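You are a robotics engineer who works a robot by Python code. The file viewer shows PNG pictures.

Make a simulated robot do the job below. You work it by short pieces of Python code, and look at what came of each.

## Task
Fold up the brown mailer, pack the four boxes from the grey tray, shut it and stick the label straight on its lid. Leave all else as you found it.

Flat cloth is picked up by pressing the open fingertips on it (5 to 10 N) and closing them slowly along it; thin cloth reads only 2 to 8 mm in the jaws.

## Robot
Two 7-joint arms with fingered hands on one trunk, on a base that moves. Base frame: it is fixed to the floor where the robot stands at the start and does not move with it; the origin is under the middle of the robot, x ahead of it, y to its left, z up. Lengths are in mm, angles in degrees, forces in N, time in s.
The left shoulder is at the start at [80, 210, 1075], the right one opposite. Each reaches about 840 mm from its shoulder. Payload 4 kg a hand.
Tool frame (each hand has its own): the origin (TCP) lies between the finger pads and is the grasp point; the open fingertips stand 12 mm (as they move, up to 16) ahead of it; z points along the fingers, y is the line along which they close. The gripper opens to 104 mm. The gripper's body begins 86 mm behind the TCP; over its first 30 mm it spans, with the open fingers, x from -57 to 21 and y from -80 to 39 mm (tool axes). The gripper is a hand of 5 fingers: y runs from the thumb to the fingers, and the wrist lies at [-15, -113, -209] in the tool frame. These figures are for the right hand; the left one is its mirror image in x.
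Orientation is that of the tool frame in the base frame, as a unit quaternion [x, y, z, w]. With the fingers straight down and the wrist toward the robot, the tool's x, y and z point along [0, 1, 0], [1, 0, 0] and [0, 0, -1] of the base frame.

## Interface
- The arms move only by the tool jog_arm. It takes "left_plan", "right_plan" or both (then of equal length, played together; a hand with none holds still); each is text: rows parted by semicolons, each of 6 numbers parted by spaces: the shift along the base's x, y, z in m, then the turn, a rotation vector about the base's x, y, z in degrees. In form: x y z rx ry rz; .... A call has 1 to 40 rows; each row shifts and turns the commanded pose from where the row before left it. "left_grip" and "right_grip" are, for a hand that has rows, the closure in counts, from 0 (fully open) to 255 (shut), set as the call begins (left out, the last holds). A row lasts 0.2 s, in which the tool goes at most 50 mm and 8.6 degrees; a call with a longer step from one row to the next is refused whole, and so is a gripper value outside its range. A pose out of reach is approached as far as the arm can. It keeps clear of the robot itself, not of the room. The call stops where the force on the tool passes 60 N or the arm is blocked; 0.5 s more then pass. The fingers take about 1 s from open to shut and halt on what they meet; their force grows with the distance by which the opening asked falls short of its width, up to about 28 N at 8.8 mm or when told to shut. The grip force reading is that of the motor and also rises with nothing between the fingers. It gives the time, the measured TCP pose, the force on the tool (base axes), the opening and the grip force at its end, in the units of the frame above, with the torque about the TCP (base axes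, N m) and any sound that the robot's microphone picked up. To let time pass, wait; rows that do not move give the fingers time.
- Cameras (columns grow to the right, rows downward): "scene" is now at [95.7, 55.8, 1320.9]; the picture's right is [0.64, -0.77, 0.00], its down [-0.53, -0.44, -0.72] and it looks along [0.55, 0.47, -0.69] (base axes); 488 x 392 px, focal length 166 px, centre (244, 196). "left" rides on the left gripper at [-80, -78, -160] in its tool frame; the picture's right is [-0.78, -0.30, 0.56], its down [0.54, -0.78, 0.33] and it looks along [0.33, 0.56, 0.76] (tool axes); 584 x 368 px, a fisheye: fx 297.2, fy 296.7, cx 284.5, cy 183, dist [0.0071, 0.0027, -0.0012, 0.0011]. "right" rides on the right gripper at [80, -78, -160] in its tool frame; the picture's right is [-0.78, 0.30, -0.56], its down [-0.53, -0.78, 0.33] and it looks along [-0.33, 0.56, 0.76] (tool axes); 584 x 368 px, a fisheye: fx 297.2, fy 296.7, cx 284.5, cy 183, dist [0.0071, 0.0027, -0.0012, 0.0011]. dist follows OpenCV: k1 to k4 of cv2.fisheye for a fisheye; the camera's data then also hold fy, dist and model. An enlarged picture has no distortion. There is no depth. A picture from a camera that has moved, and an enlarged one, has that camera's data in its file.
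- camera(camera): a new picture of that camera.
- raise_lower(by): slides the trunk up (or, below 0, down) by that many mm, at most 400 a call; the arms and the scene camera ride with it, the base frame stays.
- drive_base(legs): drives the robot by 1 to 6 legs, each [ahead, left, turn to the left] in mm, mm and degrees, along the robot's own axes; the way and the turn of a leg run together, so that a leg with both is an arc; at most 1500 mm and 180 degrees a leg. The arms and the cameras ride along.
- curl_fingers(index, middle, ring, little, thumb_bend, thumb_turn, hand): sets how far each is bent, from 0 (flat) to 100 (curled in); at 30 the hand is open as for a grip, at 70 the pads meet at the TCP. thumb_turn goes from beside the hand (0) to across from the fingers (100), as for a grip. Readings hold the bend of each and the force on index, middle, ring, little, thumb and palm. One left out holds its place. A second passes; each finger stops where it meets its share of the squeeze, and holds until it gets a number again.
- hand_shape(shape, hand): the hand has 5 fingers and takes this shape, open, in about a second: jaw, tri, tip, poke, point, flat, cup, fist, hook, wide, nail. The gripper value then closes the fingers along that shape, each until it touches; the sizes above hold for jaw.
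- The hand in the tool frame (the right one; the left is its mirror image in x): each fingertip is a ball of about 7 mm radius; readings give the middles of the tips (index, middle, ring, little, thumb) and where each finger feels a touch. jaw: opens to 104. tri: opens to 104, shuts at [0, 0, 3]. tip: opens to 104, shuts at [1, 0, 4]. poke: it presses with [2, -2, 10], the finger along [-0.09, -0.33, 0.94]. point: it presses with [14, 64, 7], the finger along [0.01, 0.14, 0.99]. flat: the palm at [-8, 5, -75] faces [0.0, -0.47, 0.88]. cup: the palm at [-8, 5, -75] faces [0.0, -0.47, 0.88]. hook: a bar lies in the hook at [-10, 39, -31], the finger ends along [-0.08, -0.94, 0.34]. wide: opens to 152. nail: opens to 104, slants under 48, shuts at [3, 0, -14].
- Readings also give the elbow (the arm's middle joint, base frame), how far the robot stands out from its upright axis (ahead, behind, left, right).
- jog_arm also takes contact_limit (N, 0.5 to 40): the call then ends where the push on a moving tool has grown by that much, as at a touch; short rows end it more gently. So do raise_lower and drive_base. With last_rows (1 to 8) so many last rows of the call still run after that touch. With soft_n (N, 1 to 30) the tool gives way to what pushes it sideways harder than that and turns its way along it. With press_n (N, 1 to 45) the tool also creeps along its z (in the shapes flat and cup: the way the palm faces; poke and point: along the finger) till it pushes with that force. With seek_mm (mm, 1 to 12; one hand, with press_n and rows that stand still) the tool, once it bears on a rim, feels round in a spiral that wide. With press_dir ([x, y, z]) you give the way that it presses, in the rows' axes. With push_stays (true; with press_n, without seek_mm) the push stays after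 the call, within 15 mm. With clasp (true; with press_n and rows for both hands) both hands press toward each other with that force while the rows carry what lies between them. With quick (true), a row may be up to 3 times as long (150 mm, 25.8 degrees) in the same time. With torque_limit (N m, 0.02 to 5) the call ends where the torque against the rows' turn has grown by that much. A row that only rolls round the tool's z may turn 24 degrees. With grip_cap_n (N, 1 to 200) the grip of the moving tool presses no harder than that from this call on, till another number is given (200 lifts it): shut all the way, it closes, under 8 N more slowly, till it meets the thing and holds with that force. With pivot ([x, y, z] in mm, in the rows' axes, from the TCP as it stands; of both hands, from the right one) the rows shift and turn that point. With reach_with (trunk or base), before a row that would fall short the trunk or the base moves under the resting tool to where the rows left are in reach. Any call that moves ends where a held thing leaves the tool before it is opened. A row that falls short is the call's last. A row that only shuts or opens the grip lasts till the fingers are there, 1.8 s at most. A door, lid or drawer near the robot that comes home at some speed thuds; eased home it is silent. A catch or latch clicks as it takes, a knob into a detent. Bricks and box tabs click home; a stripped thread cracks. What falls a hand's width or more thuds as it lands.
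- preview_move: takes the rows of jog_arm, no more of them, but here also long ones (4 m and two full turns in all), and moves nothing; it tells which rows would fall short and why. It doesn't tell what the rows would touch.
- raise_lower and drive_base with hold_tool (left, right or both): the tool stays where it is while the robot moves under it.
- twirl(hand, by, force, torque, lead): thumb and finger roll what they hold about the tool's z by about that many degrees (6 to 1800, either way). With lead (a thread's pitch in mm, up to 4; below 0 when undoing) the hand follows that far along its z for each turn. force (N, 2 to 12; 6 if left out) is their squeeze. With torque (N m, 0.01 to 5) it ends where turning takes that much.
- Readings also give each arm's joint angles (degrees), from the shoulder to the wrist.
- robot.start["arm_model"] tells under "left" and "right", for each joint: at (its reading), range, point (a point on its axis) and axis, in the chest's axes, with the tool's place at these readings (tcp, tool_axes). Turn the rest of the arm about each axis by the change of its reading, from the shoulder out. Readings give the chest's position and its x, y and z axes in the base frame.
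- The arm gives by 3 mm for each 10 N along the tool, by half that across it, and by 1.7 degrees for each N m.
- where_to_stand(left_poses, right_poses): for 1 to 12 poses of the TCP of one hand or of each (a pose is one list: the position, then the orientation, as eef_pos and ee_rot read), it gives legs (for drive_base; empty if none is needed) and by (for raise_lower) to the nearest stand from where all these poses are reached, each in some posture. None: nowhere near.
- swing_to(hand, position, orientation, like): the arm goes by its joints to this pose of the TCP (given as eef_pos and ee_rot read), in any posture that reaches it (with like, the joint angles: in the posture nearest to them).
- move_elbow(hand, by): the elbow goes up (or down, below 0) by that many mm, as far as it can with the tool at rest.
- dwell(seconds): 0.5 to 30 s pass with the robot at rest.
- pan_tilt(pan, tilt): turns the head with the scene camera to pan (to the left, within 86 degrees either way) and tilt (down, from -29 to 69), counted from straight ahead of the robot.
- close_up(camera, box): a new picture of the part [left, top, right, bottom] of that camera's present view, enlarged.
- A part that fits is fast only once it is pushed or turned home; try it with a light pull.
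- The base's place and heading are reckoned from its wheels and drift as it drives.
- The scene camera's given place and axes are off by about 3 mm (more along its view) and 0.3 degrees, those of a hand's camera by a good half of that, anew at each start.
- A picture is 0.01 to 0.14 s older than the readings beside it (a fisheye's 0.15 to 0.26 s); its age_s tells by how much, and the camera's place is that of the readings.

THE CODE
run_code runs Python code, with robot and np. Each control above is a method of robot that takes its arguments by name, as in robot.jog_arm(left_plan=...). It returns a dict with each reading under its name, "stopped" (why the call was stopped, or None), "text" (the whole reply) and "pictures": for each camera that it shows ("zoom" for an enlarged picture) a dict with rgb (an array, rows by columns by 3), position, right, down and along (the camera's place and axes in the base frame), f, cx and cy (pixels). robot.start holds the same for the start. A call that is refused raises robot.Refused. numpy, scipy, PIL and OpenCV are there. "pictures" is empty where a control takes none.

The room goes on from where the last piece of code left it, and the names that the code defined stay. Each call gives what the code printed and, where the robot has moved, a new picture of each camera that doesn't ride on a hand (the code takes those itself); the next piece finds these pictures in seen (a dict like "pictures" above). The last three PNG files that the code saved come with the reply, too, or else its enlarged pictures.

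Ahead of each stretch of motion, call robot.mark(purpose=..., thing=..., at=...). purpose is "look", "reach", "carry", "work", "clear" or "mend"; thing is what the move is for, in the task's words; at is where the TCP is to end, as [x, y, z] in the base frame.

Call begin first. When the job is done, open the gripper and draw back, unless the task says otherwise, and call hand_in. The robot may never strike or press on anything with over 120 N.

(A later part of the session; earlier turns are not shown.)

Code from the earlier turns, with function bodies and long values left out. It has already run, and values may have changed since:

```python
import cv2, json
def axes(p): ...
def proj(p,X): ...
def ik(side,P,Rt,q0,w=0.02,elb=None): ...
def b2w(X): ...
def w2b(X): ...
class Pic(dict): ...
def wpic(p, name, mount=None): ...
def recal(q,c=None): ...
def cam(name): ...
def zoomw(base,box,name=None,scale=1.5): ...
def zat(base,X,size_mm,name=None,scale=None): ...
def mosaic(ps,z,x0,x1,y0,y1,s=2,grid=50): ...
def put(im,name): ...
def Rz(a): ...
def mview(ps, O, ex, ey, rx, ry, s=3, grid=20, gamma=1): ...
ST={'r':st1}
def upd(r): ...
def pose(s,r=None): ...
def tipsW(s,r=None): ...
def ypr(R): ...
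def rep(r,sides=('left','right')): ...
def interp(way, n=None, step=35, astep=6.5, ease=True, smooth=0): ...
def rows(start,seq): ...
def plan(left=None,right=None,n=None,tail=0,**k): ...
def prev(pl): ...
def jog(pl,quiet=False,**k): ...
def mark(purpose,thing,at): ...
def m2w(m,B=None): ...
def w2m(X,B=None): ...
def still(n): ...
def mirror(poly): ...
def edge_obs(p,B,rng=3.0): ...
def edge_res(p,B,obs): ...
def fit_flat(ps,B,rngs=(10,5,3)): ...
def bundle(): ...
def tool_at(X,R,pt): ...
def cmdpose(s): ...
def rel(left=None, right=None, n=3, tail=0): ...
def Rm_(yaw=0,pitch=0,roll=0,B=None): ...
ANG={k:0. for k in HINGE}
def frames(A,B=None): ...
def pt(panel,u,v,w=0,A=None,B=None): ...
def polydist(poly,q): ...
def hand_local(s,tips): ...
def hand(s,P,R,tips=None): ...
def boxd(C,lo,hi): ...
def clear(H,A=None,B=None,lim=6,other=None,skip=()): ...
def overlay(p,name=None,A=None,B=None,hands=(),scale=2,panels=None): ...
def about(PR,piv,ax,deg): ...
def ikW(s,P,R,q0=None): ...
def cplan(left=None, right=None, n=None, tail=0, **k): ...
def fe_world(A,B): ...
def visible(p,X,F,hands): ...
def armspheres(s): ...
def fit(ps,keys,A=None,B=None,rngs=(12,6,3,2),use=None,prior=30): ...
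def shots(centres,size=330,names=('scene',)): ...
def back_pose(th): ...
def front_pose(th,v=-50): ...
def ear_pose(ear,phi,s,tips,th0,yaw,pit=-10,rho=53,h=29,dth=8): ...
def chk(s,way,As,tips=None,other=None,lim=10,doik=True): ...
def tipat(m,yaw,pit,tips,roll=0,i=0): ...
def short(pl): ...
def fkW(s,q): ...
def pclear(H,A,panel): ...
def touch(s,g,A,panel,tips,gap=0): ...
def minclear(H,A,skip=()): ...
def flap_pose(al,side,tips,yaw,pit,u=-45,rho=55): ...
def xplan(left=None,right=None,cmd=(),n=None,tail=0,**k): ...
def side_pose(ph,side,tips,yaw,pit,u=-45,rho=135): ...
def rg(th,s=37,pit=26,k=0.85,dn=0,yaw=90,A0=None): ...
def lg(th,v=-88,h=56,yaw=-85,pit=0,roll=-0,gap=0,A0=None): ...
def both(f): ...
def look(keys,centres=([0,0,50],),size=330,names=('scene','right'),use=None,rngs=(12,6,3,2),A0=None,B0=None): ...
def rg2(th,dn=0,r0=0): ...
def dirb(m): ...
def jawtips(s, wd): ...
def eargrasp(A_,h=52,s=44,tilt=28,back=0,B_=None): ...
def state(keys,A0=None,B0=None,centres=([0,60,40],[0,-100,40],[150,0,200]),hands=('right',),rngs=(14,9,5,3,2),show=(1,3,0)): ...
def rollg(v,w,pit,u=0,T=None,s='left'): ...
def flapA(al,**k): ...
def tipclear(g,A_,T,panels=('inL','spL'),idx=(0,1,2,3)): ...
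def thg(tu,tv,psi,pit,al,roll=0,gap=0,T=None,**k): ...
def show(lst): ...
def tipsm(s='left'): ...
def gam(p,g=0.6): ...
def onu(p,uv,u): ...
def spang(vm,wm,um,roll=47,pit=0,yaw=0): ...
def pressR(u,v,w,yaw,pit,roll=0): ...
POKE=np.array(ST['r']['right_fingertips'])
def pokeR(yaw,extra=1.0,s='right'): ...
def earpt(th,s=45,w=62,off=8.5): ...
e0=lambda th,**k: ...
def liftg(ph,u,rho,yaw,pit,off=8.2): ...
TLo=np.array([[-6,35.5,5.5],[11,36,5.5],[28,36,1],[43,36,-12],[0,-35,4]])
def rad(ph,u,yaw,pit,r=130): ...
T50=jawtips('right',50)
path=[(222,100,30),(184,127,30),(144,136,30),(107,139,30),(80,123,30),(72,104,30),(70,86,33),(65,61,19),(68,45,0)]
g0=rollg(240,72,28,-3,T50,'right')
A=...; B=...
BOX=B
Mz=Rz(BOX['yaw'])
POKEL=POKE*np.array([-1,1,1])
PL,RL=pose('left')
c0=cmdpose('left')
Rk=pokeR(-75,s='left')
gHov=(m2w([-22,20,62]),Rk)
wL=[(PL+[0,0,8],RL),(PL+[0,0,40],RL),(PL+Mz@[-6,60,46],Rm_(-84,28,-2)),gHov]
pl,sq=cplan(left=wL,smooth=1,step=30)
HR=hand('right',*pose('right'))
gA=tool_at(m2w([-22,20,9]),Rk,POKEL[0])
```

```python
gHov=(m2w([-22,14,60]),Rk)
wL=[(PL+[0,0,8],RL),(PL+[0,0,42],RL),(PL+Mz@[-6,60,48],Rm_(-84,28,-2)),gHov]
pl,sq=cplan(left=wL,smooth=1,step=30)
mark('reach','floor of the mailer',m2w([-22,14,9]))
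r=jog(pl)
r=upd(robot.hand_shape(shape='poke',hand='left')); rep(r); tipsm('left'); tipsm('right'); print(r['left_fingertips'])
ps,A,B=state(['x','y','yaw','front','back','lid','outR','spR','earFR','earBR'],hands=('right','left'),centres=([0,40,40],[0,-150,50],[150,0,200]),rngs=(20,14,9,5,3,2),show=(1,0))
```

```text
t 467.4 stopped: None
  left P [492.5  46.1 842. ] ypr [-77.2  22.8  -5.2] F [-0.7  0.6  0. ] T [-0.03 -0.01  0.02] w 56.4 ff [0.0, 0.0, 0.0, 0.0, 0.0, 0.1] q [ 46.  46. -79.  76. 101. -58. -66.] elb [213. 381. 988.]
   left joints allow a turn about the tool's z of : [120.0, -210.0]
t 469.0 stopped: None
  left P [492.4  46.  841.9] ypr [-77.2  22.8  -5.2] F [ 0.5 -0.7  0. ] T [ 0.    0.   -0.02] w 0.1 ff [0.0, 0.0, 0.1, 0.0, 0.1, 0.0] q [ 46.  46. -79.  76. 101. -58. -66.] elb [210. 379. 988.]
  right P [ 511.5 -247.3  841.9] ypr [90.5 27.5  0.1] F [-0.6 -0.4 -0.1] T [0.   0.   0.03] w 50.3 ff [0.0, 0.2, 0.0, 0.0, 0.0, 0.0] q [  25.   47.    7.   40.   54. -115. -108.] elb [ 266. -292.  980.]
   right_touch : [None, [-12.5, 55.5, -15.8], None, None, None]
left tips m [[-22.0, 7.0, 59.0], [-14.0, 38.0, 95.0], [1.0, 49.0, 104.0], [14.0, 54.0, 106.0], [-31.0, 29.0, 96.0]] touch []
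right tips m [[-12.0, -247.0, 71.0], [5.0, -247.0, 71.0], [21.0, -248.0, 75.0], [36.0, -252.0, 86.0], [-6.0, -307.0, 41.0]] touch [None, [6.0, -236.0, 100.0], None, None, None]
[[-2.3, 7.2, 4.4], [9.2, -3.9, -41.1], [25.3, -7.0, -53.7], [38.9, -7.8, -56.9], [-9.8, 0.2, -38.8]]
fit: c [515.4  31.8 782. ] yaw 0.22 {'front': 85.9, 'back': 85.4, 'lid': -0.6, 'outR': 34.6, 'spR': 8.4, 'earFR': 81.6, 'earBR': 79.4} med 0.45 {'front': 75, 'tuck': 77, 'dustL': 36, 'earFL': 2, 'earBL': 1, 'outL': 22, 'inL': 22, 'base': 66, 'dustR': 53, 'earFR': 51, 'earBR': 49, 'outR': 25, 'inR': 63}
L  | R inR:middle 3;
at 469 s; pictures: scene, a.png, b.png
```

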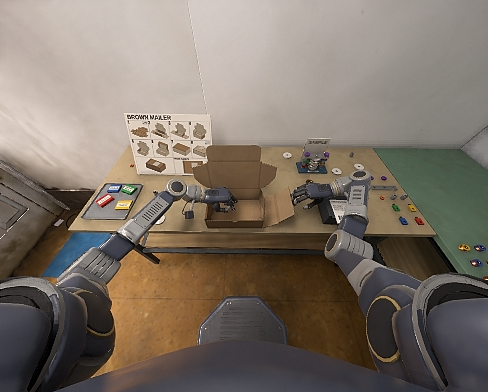

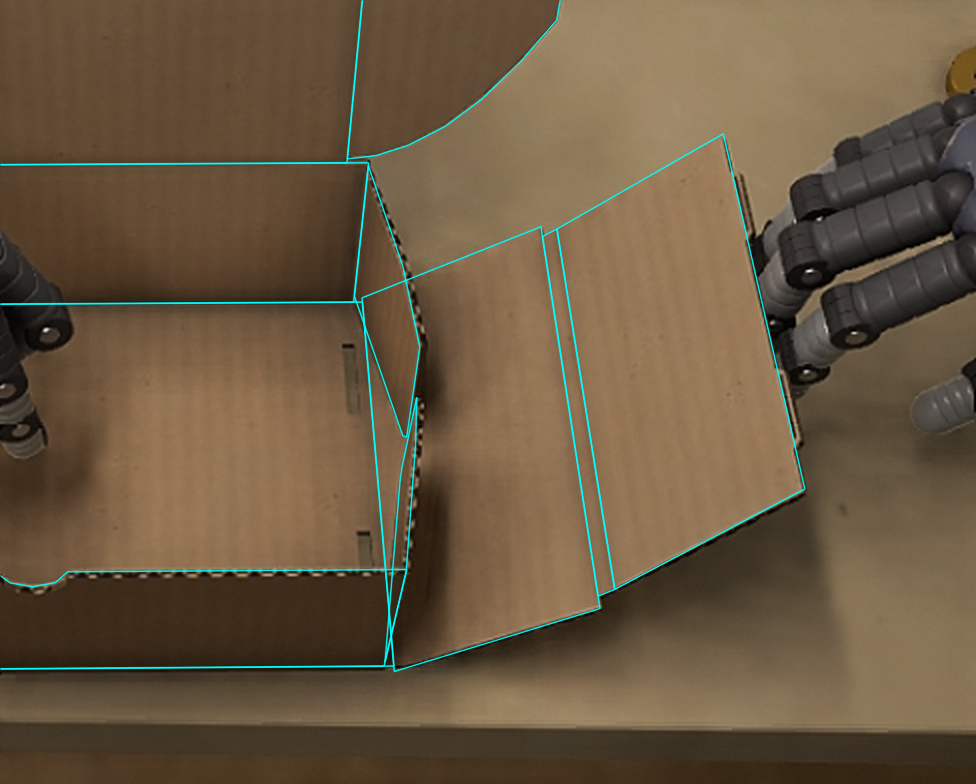

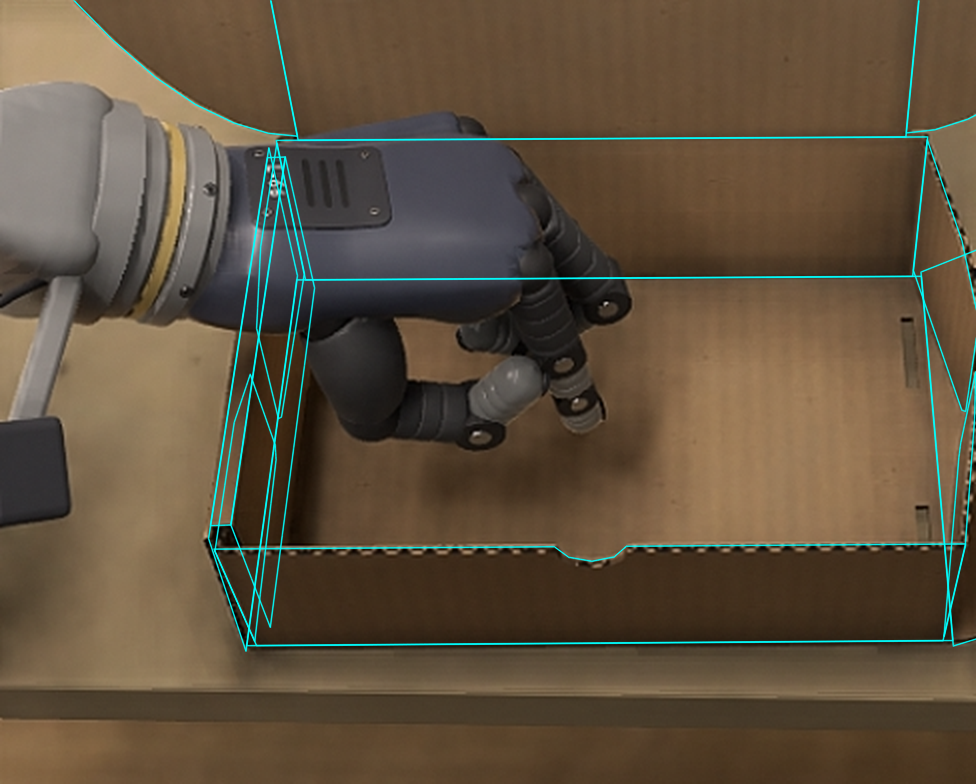

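```python
BOX=B; ANG.update(A); Mz=Rz(BOX['yaw'])
Rk=pokeR(-77,s='left')
pl,sq=plan(left=[tool_at(m2w([-22,14,13]),Rk,POKEL[0])],n=4)
r=jog(pl,quiet=True)
r=jog({'left_plan':still(5)},press_n=15,press_dir=[0,0,-1],push_stays=True); tipsm('left')
T50=np.array(r['right_fingertips'])
wR=[rollg(220,102,30,-12,T50,'right'),rollg(184,127,30,-26,T50,'right'),rollg(144,136,30,-38,T50,'right'),rollg(107,138,30,-42,T50,'right')]
pl,sq=plan(right=wR,smooth=1,step=20); s_=short(pl); print(s_)
if 'every row' in s_:
    mark('work','right side wall of the mailer',wR[-1][0])
    r=jog(pl); rep(r,['left']); tipsm('right')
    ps,A,B=state(['x','y','yaw','front','back','lid','outR','spR'],A0={**ANG,'outR':88,'spR':12,'inR':12,'earFR':90,'earBR':90},hands=('right','left'),centres=([0,40,40],[0,-110,70],[150,0,200]),rngs=(20,14,9,5,3,2),show=(1,4))
```

```text
t 471.5 stopped: None
  left P [497.9  44.7 791.2] ypr [-76.6  20.9  -5.3] F [-1.   0.2 13. ] T [-0.06  0.04 -0.01] w 0.1 ff [13.9, 0.0, 0.1, 0.0, 0.0, 0.1] q [ 42.  44. -79.  68. 101. -56. -72.] elb [216. 365. 977.]
   left_mean force : [-1.52, -0.02, 11.59]
   left_still pressing with : 15
   left_touch : [[-0.2, 2.9, 9.1], None, None, None, None]
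   right_mean force : [-0.01, -0.13, 0.17]
   left joints allow a turn about the tool's z of : [110.0, -230.0]
left tips m [[-20.0, 12.0, 6.0], [-10.0, 35.0, 50.0], [5.0, 45.0, 55.0], [17.0, 52.0, 60.0], [-25.0, 30.0, 46.0]] touch [[-17.0, 7.0, 2.0], None, None, None, None]
every row is in reach
t 475.1 stopped: None
  right P [ 473.4 -107.   907.2] ypr [90.2 30.2 -0.1] F [ 1.1 -1.1  0.4] T [ 0.04  0.01 -0.03] w 50.5 ff [0.4, 0.1, 0.1, 0.0, 0.0, 0.0] q [  22.   32.  -13.   75.   77. -104.  -79.] elb [ 207. -267.  932.]
   left_still pressing with : 15
   left_touch : [[-1.5, 2.2, 9.7], None, None, None, None]
   right_touch : [[9.7, 34.2, 12.2], None, None, None, None]
   right joints allow a turn about the tool's z of : [150.0, -110.0]
t 475.1 stopped: None
  left P [498.   45.3 790.3] ypr [-76.6  20.9  -5.3] F [-2.1 -0.1 15.9] T [-0.05  0.    0.  ] w 0.1 ff [15.4, 0.1, 0.0, 0.0, 0.1, 0.0] q [ 42.  44. -79.  68. 101. -56. -72.] elb [218. 364. 976.]
   left_still pressing with : 15
   left_touch : [[-1.5, 2.2, 9.7], None, None, None, None]
   right_touch : [[9.7, 34.2, 12.2], None, None, None, None]
   right joints allow a turn about the tool's z of : [150.0, -110.0]
right tips m [[-49.0, -109.0, 138.0], [-31.0, -109.0, 138.0], [-16.0, -110.0, 142.0], [-1.0, -115.0, 153.0], [-42.0, -167.0, 105.0]] touch [[-52.0, -103.0, 132.0], None, None, None, None]
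fit: c [514.2  32.1 782. ] yaw 0.07 {'front': 86.8, 'back': 84.0, 'lid': 1.1, 'outR': 87.8, 'spR': 12.7} med 0.39 {'front': 100, 'tuck': 71, 'dustL': 28, 'earFL': 2, 'earBL': 3, 'outL': 16, 'inL': 14, 'base': 36, 'dustR': 32, 'earFR': 32, 'earBR': 21, 'outR': 26, 'inR': 78}
L base:index_tip -2; earFL:wrist 11; outL:wrist 5; spL:wrist 5; inL:wrist 5; table:index_tip -0; | R inR:middle_tip 4;
at 475 s; pictures: scene, a.png, b.png
```

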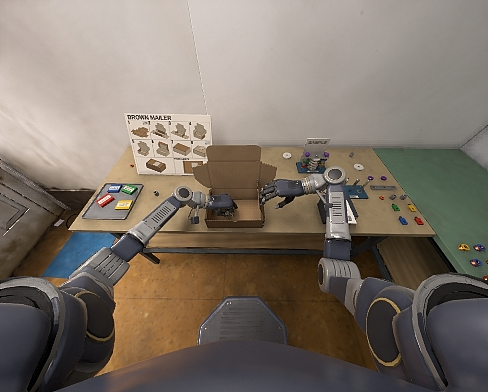

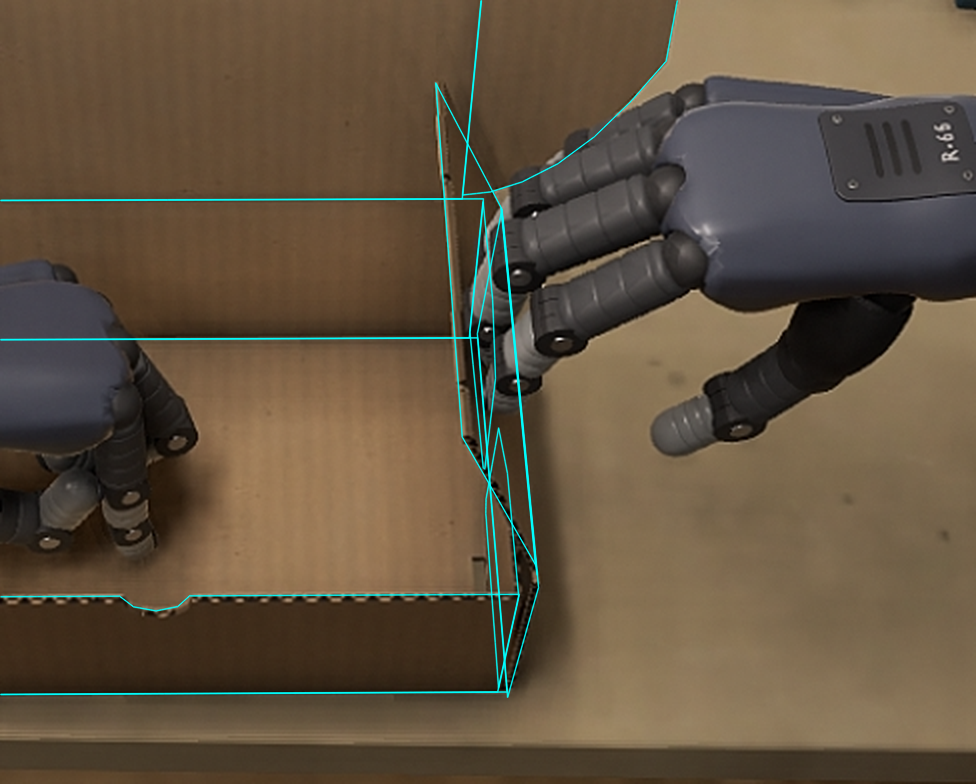

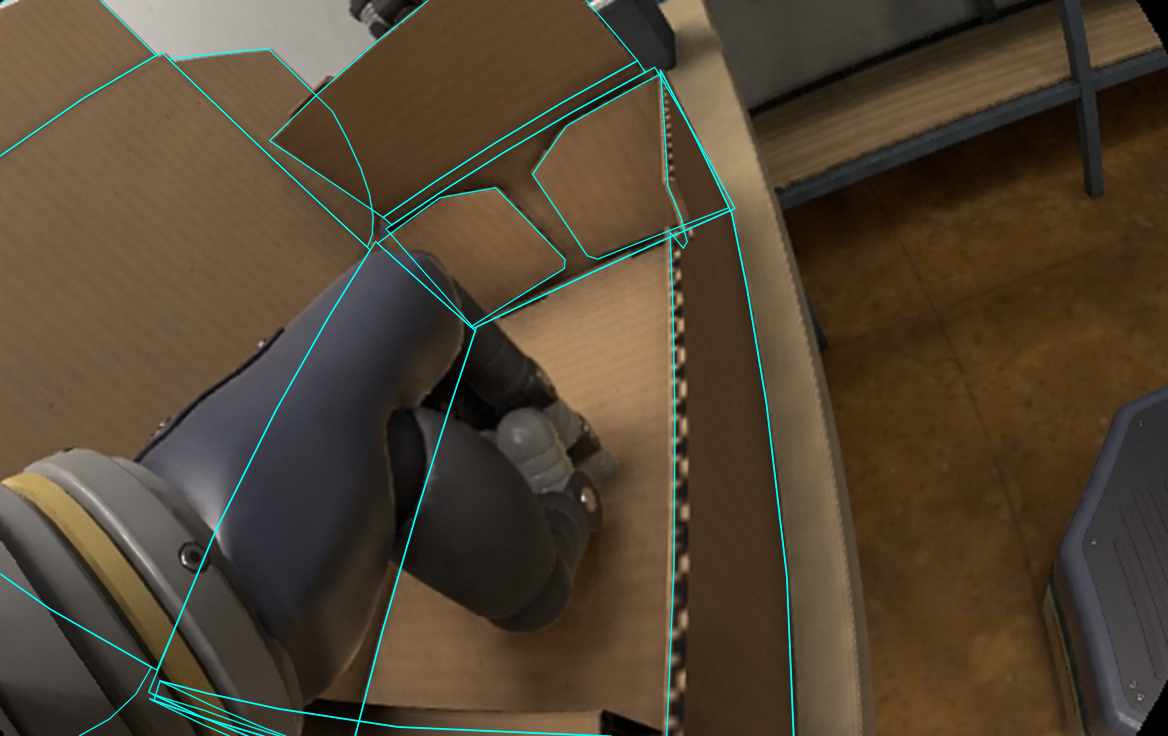

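```python
BOX=B; ANG.update(A); Mz=Rz(BOX['yaw'])
wR=[rollg(v,w_,p_,-43,T50,'right') for v,w_,p_ in [(81,123,30),(72,104,30),(70,86,33),(65,61,19),(66,45,4)]]
for g in wR: print(np.round([w2m(g[0]+g[1]@T50[i]) for i in (0,1,4)]).tolist())
pl,sq=plan(right=wR,smooth=1,step=14,astep=4.5); s_=short(pl); print(s_,len(sq['right']))
if 'every row' in s_:
    mark('work','right inner wall of the mailer',wR[-1][0])
    r=jog(pl); rep(r,['left']); tipsm('right')
    ps,A,B=state(['x','y','yaw','front','back','lid','outR','inR'],A0={**ANG,'outR':90,'spR':55,'inR':80},hands=('right','left'),centres=([0,40,40],[0,-100,50],[150,0,200]),rngs=(20,14,9,5,3,2),show=(1,4))
```

```text
[[-49.0, -81.0, 122.0], [-32.0, -81.0, 122.0], [-42.0, -140.0, 89.0]]
[[-49.0, -72.0, 103.0], [-32.0, -72.0, 103.0], [-42.0, -131.0, 70.0]]
[[-49.0, -70.0, 85.0], [-32.0, -70.0, 85.0], [-42.0, -127.0, 49.0]]
[[-49.0, -65.0, 60.0], [-32.0, -65.0, 60.0], [-42.0, -129.0, 39.0]]
[[-49.0, -67.0, 44.0], [-32.0, -66.0, 44.0], [-42.0, -133.0, 41.0]]
every row is in reach 16
t 478.8 stopped: None
  right P [470.3 -64.2 828.5] ypr [90.1  4.   0. ] F [-0.   0.4  2.2] T [0.06 0.01 0.01] w 51.2 ff [1.1, 1.0, 0.1, 0.1, 0.1, 0.0] q [ 14.  30. -24.  78.  52. -96. -72.] elb [ 208. -248.  928.]
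   left_still pressing with : 15
   left_touch : [[0.0, 2.9, 8.4], None, None, None, None]
   right_touch : [[6.1, 29.1, 9.7], [-13.5, 31.3, 11.7], None, None, None]
   right joints allow a turn about the tool's z of : [160.0, -130.0]
t 478.8 stopped: None
  left P [497.9  45.6 790.2] ypr [-76.8  21.   -5.3] F [-2.4 -0.5 15.7] T [-0.09  0.03 -0.06] w 0.1 ff [15.1, 0.0, 0.1, 0.1, 0.0, 0.0] q [ 42.  44. -79.  68. 101. -56. -72.] elb [218. 364. 976.]
   left_still pressing with : 15
   left_touch : [[0.0, 2.9, 8.4], None, None, None, None]
   right_touch : [[6.1, 29.1, 9.7], [-13.5, 31.3, 11.7], None, None, None]
   right joints allow a turn about the tool's z of : [160.0, -130.0]
right tips m [[-50.0, -63.0, 45.0], [-34.0, -63.0, 44.0], [-17.0, -63.0, 49.0], [-2.0, -62.0, 61.0], [-44.0, -129.0, 42.0]] touch [[-50.0, -67.0, 39.0], [-31.0, -64.0, 37.0], None, None, None]
fit: c [513.6  31.3 782. ] yaw 0.18 {'front': 87.2, 'back': 84.3, 'lid': 1.4, 'outR': 92.5, 'inR': 72.4} med 0.45 {'front': 102, 'tuck': 43, 'dustL': 43, 'earFL': 7, 'earBL': 4, 'outL': 17, 'inL': 12, 'base': 10, 'dustR': 45, 'earFR': 10, 'earBR': 2, 'outR': 33, 'inR': 41}
L base:index_tip -2; earFL:wrist 12; outL:wrist 5; spL:wrist 5; inL:wrist 5; table:index_tip -1; | R earFR:thumb_tip 4; outR:thumb_tip 3; inR:middle_tip -3;
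at 479 s; pictures: scene, a.png, b.png
```

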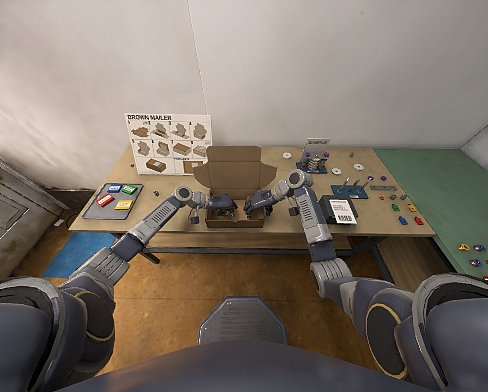

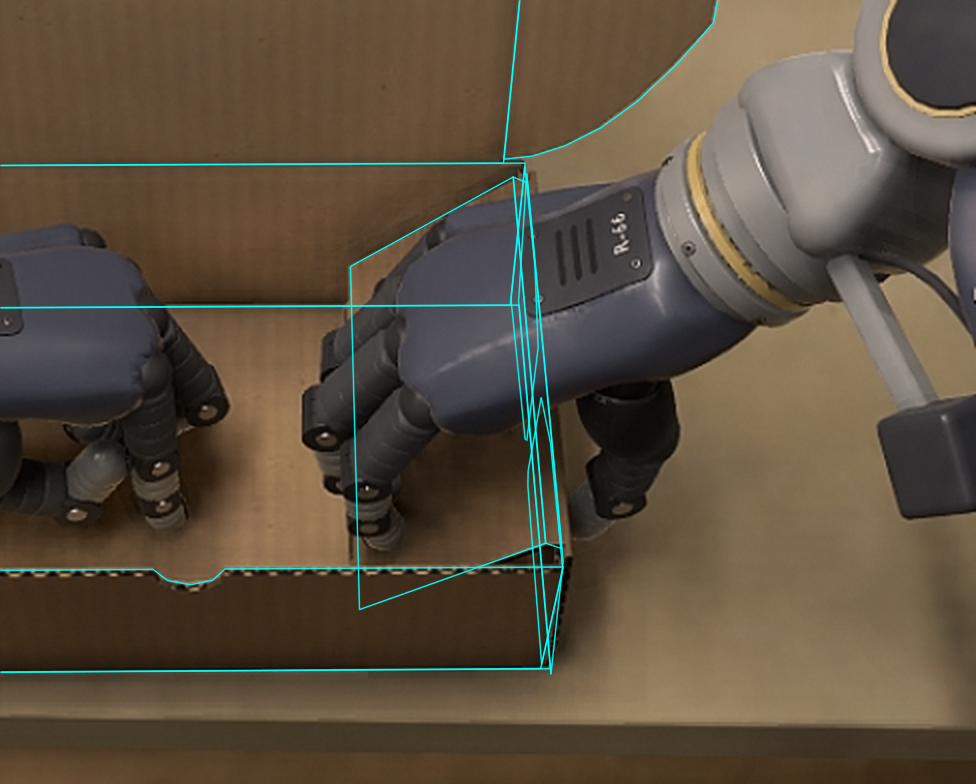

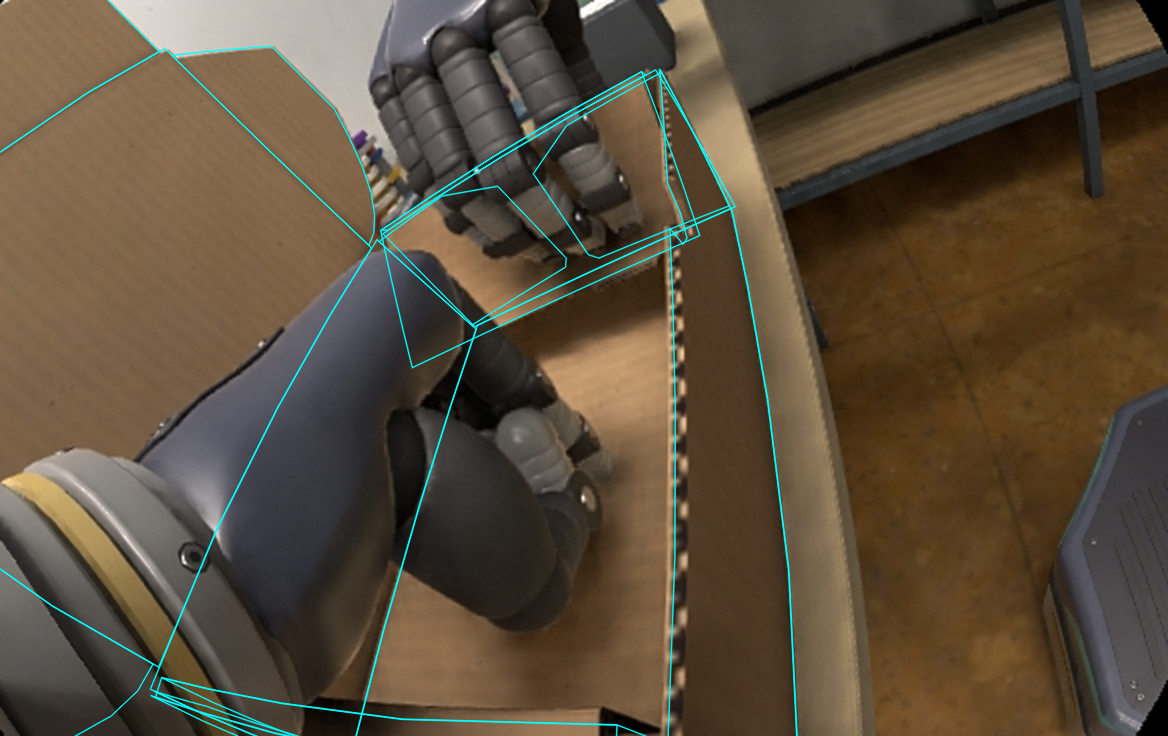

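```python
BOX=B; ANG.update(A); Mz=Rz(BOX['yaw'])
P,R=pose('right'); print(np.round(w2m(P),1))
R0_=Rm_(90,0,0)
pl,sq=plan(right=[(m2w([-43,-107,35]),R0_)],n=3)
r=jog(pl); tipsm('right')
pl,sq=cplan(right=[(m2w([-43,-114,22]),R0_)],n=3,tail=4)
r=jog(pl,right_grip=255,grip_cap_n=200); rep(r,['left']); tipsm('right')
ps,A,B=state(['x','y','yaw','front','back','lid','outR','inR'],A0={**ANG,'outR':91,'spR':42,'inR':130},hands=('right','left'),centres=([0,40,40],[0,-100,50],[150,0,200]),rngs=(14,9,5,3,2),show=(1,))
l=cam('left'); z=zat(l,m2w([20,-110,35]),150); put(cv2.resize(gam(z,0.5),None,fx=1.8,fy=1.8,interpolation=cv2.INTER_CUBIC),'b.png')
r_=cam('right'); z3=zat(r_,m2w([-65,-112,72]),50); put(cv2.resize(gam(z3,0.55),None,fx=1.5,fy=1.5,interpolation=cv2.INTER_CUBIC),'c.png')
```

```text
[-43.5 -95.3  46.5]
t 479.9 stopped: None
  right P [469.7 -78.7 816.8] ypr [90.1 -0.1  0.1] F [-0.4  2.   1. ] T [ 0.03 -0.01  0.02] w 51.6 ff [0.7, 1.2, 0.0, 0.0, 0.0, 0.1] q [ 14.  30. -25.  78.  49. -96. -72.] elb [ 207. -252.  928.]
   left_still pressing with : 15
   left_touch : [[-0.2, 4.6, 9.3], None, None, None, None]
   right_touch : [[6.5, 28.0, 7.1], [-10.7, 27.3, 6.7], None, None, None]
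   right joints allow a turn about the tool's z of : [160.0, -130.0]
right tips m [[-51.0, -76.0, 31.0], [-34.0, -78.0, 30.0], [-17.0, -77.0, 34.0], [-2.0, -75.0, 47.0], [-44.0, -143.0, 32.0]] touch [[-51.0, -82.0, 28.0], [-34.0, -83.0, 28.0], None, None, None]
t 481.8 stopped: None
  right P [470.7 -81.6 802.6] ypr [90.3 -0.5 -0.1] F [-0.6  1.6  1.1] T [ 0.01 -0.02  0.05] w 38.3 ff [0.3, 0.4, 0.6, 0.1, 0.0, 0.0] q [ 15.  29. -25.  77.  48. -95. -74.] elb [ 200. -251.  927.]
   left_mean force : [-2.03, -1.31, 14.33]
   left_still pressing with : 15
   left_touch : [[-0.5, 2.7, 8.8], None, None, None, None]
   right_mean force : [-0.51, 1.56, 0.96]
   right_touch : [[5.7, 26.7, 5.8], [-11.1, 26.7, 5.1], [-27.0, 24.8, 1.8], None, None]
   right joints allow a turn about the tool's z of : [260.0, -120.0]
t 481.8 stopped: None
  left P [496.1  44.3 789.9] ypr [-76.7  20.8  -5.4] F [-3.7 -0.  14.2] T [-0.1   0.   -0.04] w 0.1 ff [14.1, 0.0, 0.1, 0.1, 0.1, 0.0] q [ 42.  44. -79.  68. 101. -56. -72.] elb [219. 366. 978.]
   left_mean force : [-2.03, -1.31, 14.33]
   left_still pressing with : 15
   left_touch : [[-0.5, 2.7, 8.8], None, None, None, None]
   right_mean force : [-0.51, 1.56, 0.96]
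   right_touch : [[5.7, 26.7, 5.8], [-11.1, 26.7, 5.1], [-27.0, 24.8, 1.8], None, None]
   right joints allow a turn about the tool's z of : [260.0, -120.0]
right tips m [[-50.0, -80.0, 16.0], [-32.0, -80.0, 17.0], [-16.0, -82.0, 20.0], [-1.0, -87.0, 33.0], [-43.0, -130.0, 18.0]] touch [[-49.0, -86.0, 15.0], [-32.0, -86.0, 15.0], [-16.0, -88.0, 19.0], None, None]
fit: c [513.8  31.1 782. ] yaw 0.33 {'front': 86.8, 'back': 84.9, 'lid': 1.4, 'outR': 91.8, 'inR': 113.5} med 0.37 {'front': 101, 'tuck': 40, 'dustL': 40, 'earFL': 7, 'earBL': 3, 'outL': 15, 'inL': 12, 'base': 4, 'dustR': 45, 'earFR': 6, 'earBR': 3, 'outR': 28, 'inR': 31}
L base:index_tip -2; earFL:wrist 11; outL:wrist 5; spL:wrist 5; inL:wrist 5; table:index_tip -1; | R base:index_tip 9; earFR:thumb_tip 6; outR:thumb_tip 3; spR:palm 10; inR:ring_tip -3; table:index_tip 11;
at 483 s; pictures: scene, a.png, b.png, c.png
```

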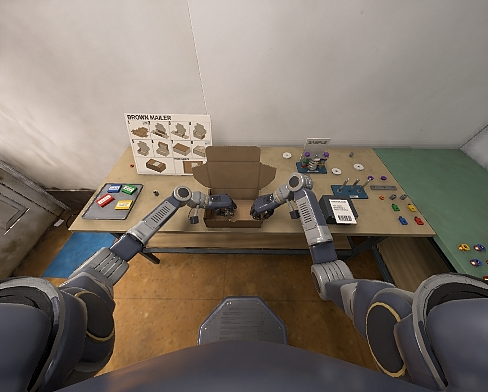

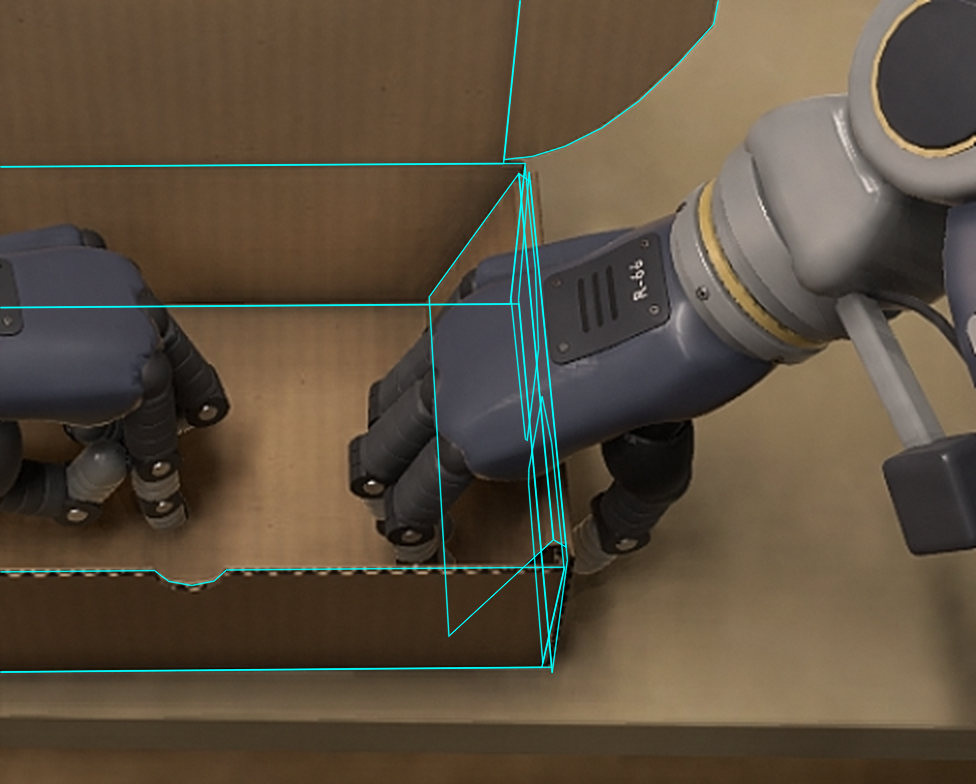

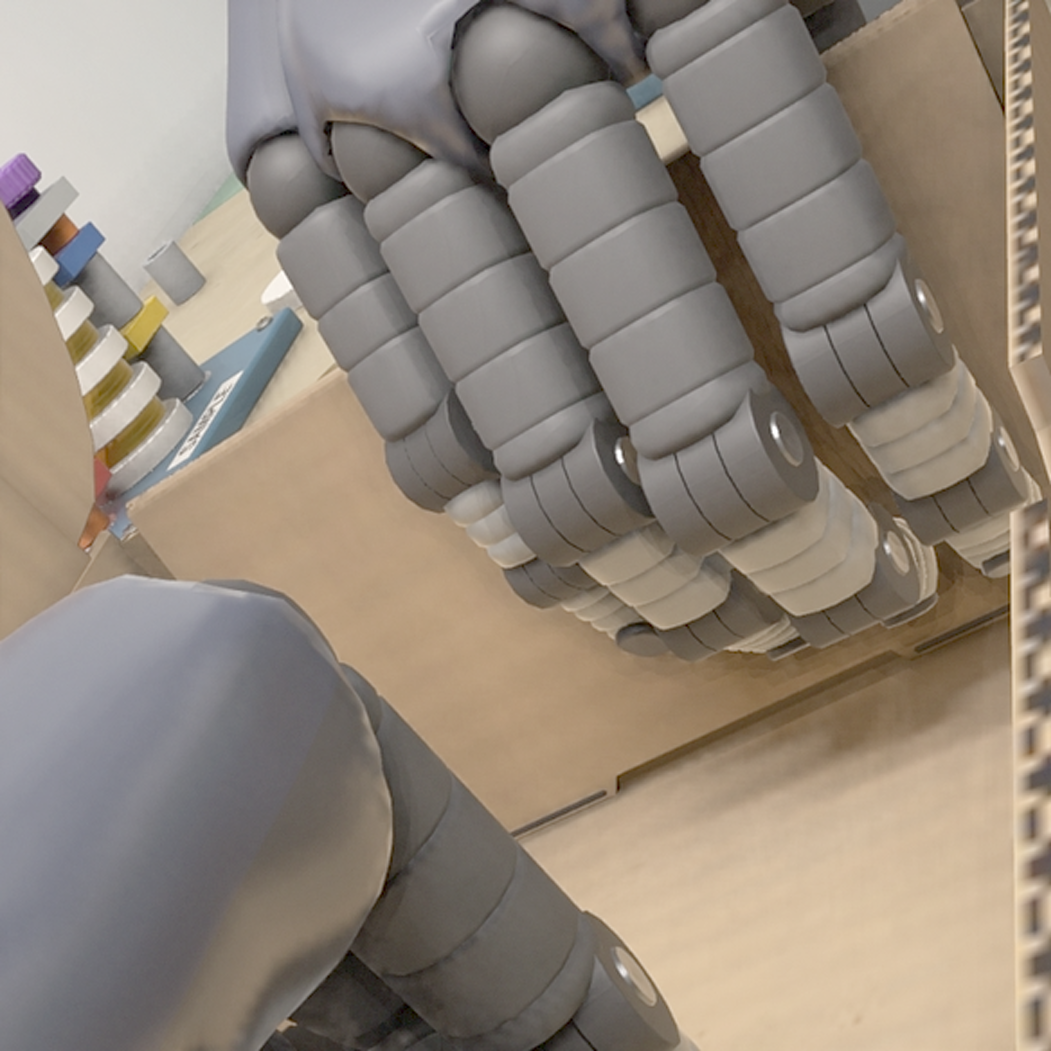

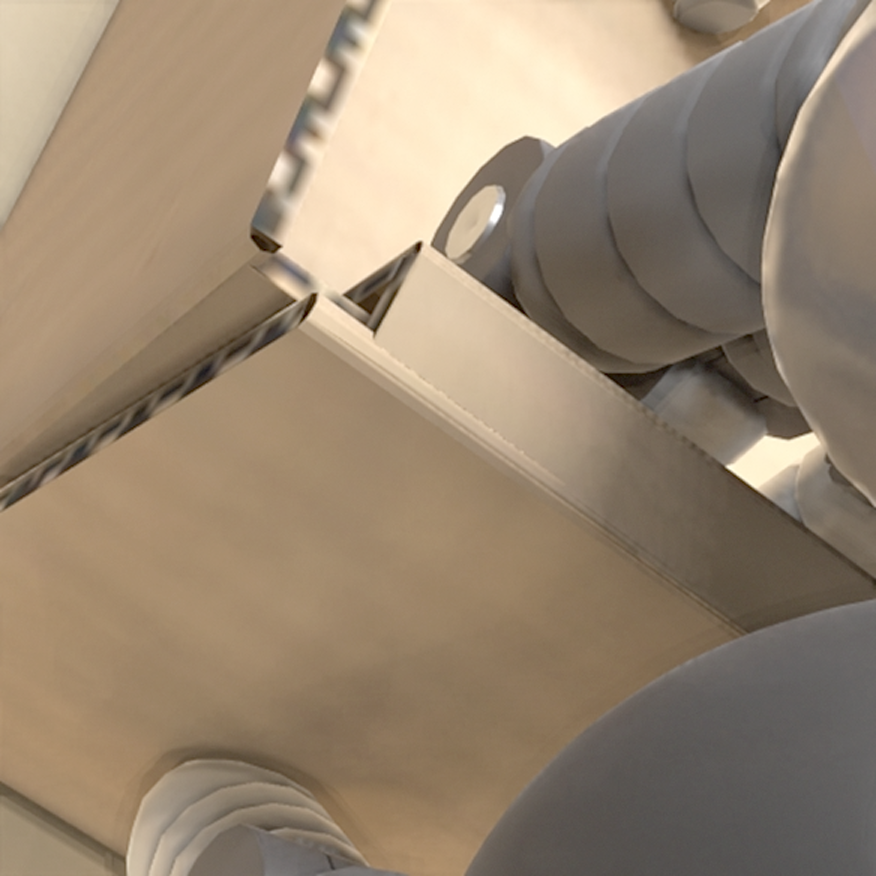

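```python
r=upd(robot.dwell(seconds=0.5)); rep(r); tipsm('right'); print(r['right_fingertips'],r['right_bend'],r['right_grip_force'])
l=cam('left'); z=zat(l,m2w([20,-110,35]),150); put(cv2.resize(gam(z,0.5),None,fx=1.8,fy=1.8,interpolation=cv2.INTER_CUBIC),'b.png')
```

```text
t 483.9 stopped: None
  left P [498.4  47.5 790.1] ypr [-76.7  20.5  -5.3] F [-1.2  5.1 14.7] T [-0.06  0.06  0.  ] w 0.1 ff [14.4, 0.0, 0.0, 0.0, 0.0, 0.0] q [ 43.  44. -79.  67. 101. -56. -73.] elb [216. 365. 978.]
  right P [470.8 -87.6 803.2] ypr [90.1 -0.6  0.1] F [-0.6 -9.6 -0.5] T [-0.03  0.04  0.  ] w 17.2 ff [8.7, 2.4, 1.1, 0.1, 21.6, 0.0] q [ 15.  29. -25.  77.  48. -95. -74.] elb [ 200. -251.  927.]
   left_mean force : [-3.8, 4.77, 14.56]
   left_still pressing with : 15
   left_touch : [[-0.5, 5.8, 9.4], None, None, None, None]
   right_mean force : [3.38, -8.86, 0.07]
   right_touch : [[6.5, 13.4, 2.1], [-11.2, 11.6, 1.9], [-27.1, 11.7, -1.2], None, [1.1, 3.0, -0.3]]
right tips m [[-49.0, -101.0, 18.0], [-32.0, -101.0, 19.0], [-15.0, -101.0, 22.0], [-0.0, -93.0, 33.0], [-44.0, -120.0, 21.0]] touch [[-50.0, -105.0, 19.0], [-32.0, -107.0, 19.0], [-16.0, -107.0, 22.0], None, [-44.0, -116.0, 21.0]]
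[[6.2, 17.4, 2.8], [-11.0, 17.7, 1.9], [-27.9, 17.7, -1.0], [-42.9, 25.4, -12.1], [1.1, -0.9, 0.0]] [64.0, 63.0, 63.0, 58.0, 76.0, 100.0] 28.2
at 484 s; pictures: scene, b.png
```

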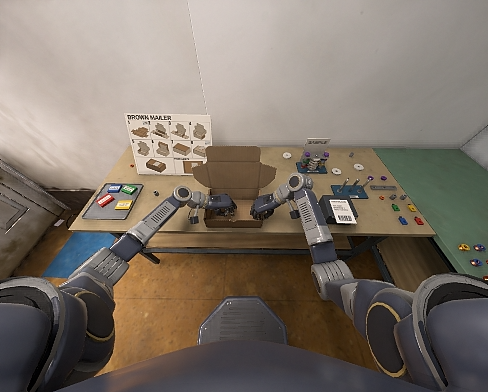

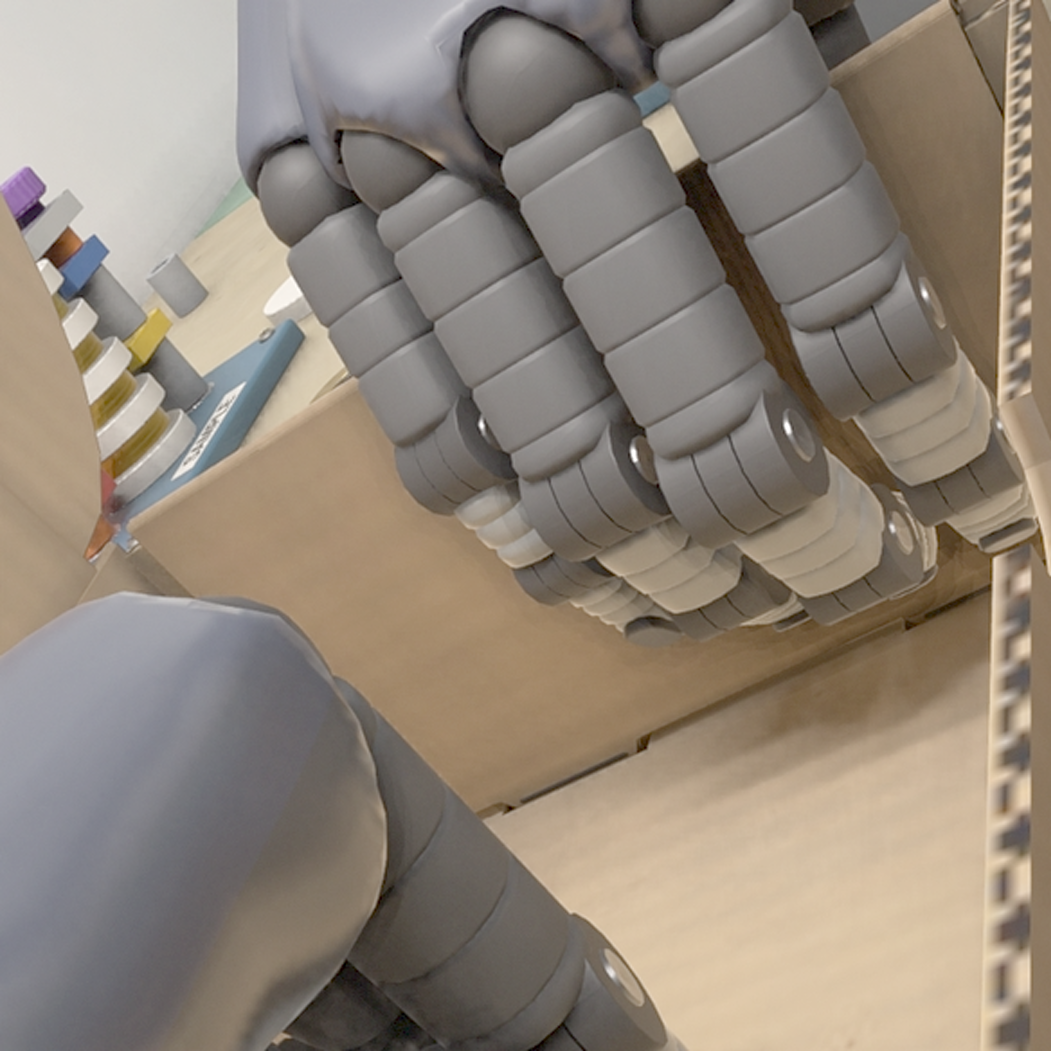

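```python
BOX={'c':BOX['c']+Mz@[0,7,0],'yaw':BOX['yaw']}; ANG.update(outR=91,spR=45,inR=134)
POKEL=np.array(ST['r']['left_fingertips']); POKEL[0]=[-2.5,-0.5,2.9]
Rk=pokeR(-68,s='left')
PL,RL=pose('left'); PR,RR=cmdpose('right'); HR=hand('right',PR,RR)
wL=[(PL+[0,0,25],RL),tool_at(m2w([5,-25,80]),Rk,POKEL[0]),tool_at(m2w([28,-85,99]),Rk,POKEL[0]),tool_at(m2w([31,-109,93]),Rk,POKEL[0])]
pl,sq=cplan(left=wL,smooth=1,step=28,tail=1)
for i,g in enumerate(sq['left']): print(i,np.round(w2m(g[0]+g[1]@POKEL[0])),clear(hand('left',*g,tips=POKEL),other=HR,lim=10))
s_=short(pl); print(s_)
if 'every row' in s_:
    mark('reach','top of the right wall of the mailer',wL[-1][0])
    r=jog(pl); rep(r,['right']); tipsm('right'); tipsm('left')
    ps,A,B=state(['x','y','yaw','front','back','lid'],hands=('right','left'),centres=([0,40,40],[0,-100,50],[150,0,200]),rngs=(14,9,5,3,2),show=())
    l=cam('left'); z=zat(l,m2w([25,-112,78],B),60); im=cv2.resize(gam(z,0.6),None,fx=1.7,fy=1.7,interpolation=cv2.INTER_CUBIC)
    P,R=pose('left'); tp=np.array(r['left_fingertips'][0])
    for X,c in [(m2w([u,-112.4,79.2],B),(0,255,255)) for u in range(0,76,4)]+[(m2w([u,-118.3,75.8],B),(255,255,0)) for u in range(0,76,4)]+[(P+R@tp,(255,0,0))]:
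        uv=proj(z,X)*1.7; cv2.circle(im,(int(uv[0]),int(uv[1])),3,c,-1)
    put(im,'a.png'); print(w2m(l['position'],B),w2m(P+R@tp,B))
    z=zat(l,m2w([45,-110,3],B),60); put(cv2.resize(gam(z,0.45),None,fx=1.7,fy=1.7,interpolation=cv2.INTER_CUBIC),'b.png')
    r_=cam('right'); z3=zat(r_,m2w([-72,-114,76],B),24); put(cv2.resize(gam(z3,0.8),None,fx=1.5,fy=1.5,interpolation=cv2.INTER_CUBIC),'c.png')
```

```text
0 [-19.   7.   5.] base:index_tip -2; outL:wrist 5; spL:wrist 5; inL:wrist 5; table:index_tip -1;
1 [-18.   8.  23.] 
2 [-15.   5.  44.] 
3 [-6. -7. 64.] 
4 [  4. -24.  79.] 
5 [ 13. -42.  89.] 
6 [ 22. -64.  96.] lid:palm 9; other:index_tip 25;
7 [ 28. -86.  99.] lid:palm 4; other:index_tip 13;
8 [  31. -103.   95.] lid:palm 1; other:index_tip 9;
9 [  31. -109.   93.] lid:palm 0; spR:index_tip 7; inR:index_tip 7; other:index_tip 9;
10 [  31. -109.   93.] lid:palm 0; spR:index_tip 7; inR:index_tip 7; other:index_tip 9;
every row is in reach
t 486.3 stopped: None
  left P [548.5 -70.5 876.8] ypr [-69.2  20.3  -4.2] F [-0.7 -0.   0.4] T [-0.03 -0.04  0.03] w 0.1 ff [0.1, 0.0, 0.0, 0.3, 0.0, 0.0] q [ 23.  55. -76.  70.  90. -42. -40.] elb [ 296.  325. 1024.]
   left_touch : [None, None, None, [54.2, 18.6, -43.8], None]
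   right_touch : [[5.9, 13.7, 3.1], [-10.3, 14.1, 1.3], [-27.0, 13.8, -0.7], None, [1.6, 5.0, 1.0]]
   left joints allow a turn about the tool's z of : [80.0, -10.0]
t 486.3 stopped: None
  right P [472.  -83.9 801.6] ypr [90.3 -0.3  0.2] F [0.3 0.5 0.6] T [0.04 0.01 0.04] w 16.0 ff [11.6, 6.0, 1.8, 0.1, 19.6, 0.0] q [ 15.  29. -25.  77.  48. -95. -74.] elb [ 200. -251.  927.]
   left_touch : [None, None, None, [54.2, 18.6, -43.8], None]
   right_touch : [[5.9, 13.7, 3.1], [-10.3, 14.1, 1.3], [-27.0, 13.8, -0.7], None, [1.6, 5.0, 1.0]]
   left joints allow a turn about the tool's z of : [80.0, -10.0]
right tips m [[-47.0, -102.0, 17.0], [-32.0, -104.0, 17.0], [-15.0, -105.0, 20.0], [0.0, -104.0, 33.0], [-44.0, -122.0, 19.0]] touch [[-48.0, -108.0, 16.0], [-32.0, -108.0, 18.0], [-15.0, -108.0, 20.0], None, [-44.0, -117.0, 19.0]]
left tips m [[31.0, -110.0, 91.0], [38.0, -87.0, 136.0], [52.0, -75.0, 142.0], [63.0, -66.0, 147.0], [25.0, -94.0, 132.0]] touch [None, None, None, [89.0, -91.0, 138.0], None]
fit: c [519.8  38.9 782. ] yaw -1.88 {'front': 85.9, 'back': 85.4, 'lid': 1.1} med 0.34 {'front': 85, 'tuck': 37, 'dustL': 11, 'earFL': 8, 'earBL': 1, 'outL': 19, 'inL': 33, 'base': 28, 'dustR': 32, 'earFR': 8, 'outR': 24, 'inR': 14}
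L lid:palm 0; outR:index_tip 11; spR:index_tip 5; inR:index_tip 5; | R base:index_tip 9; earFR:middle_tip 1; earBR:little_tip 5; outR:thumb_tip -2; spR:little 2; inR:middle_tip -2; table:index_tip 11;
[-80.809 -17.374 221.478] [  28.802 -109.346   91.494]
at 486 s; pictures: scene, a.png, b.png, c.png
```

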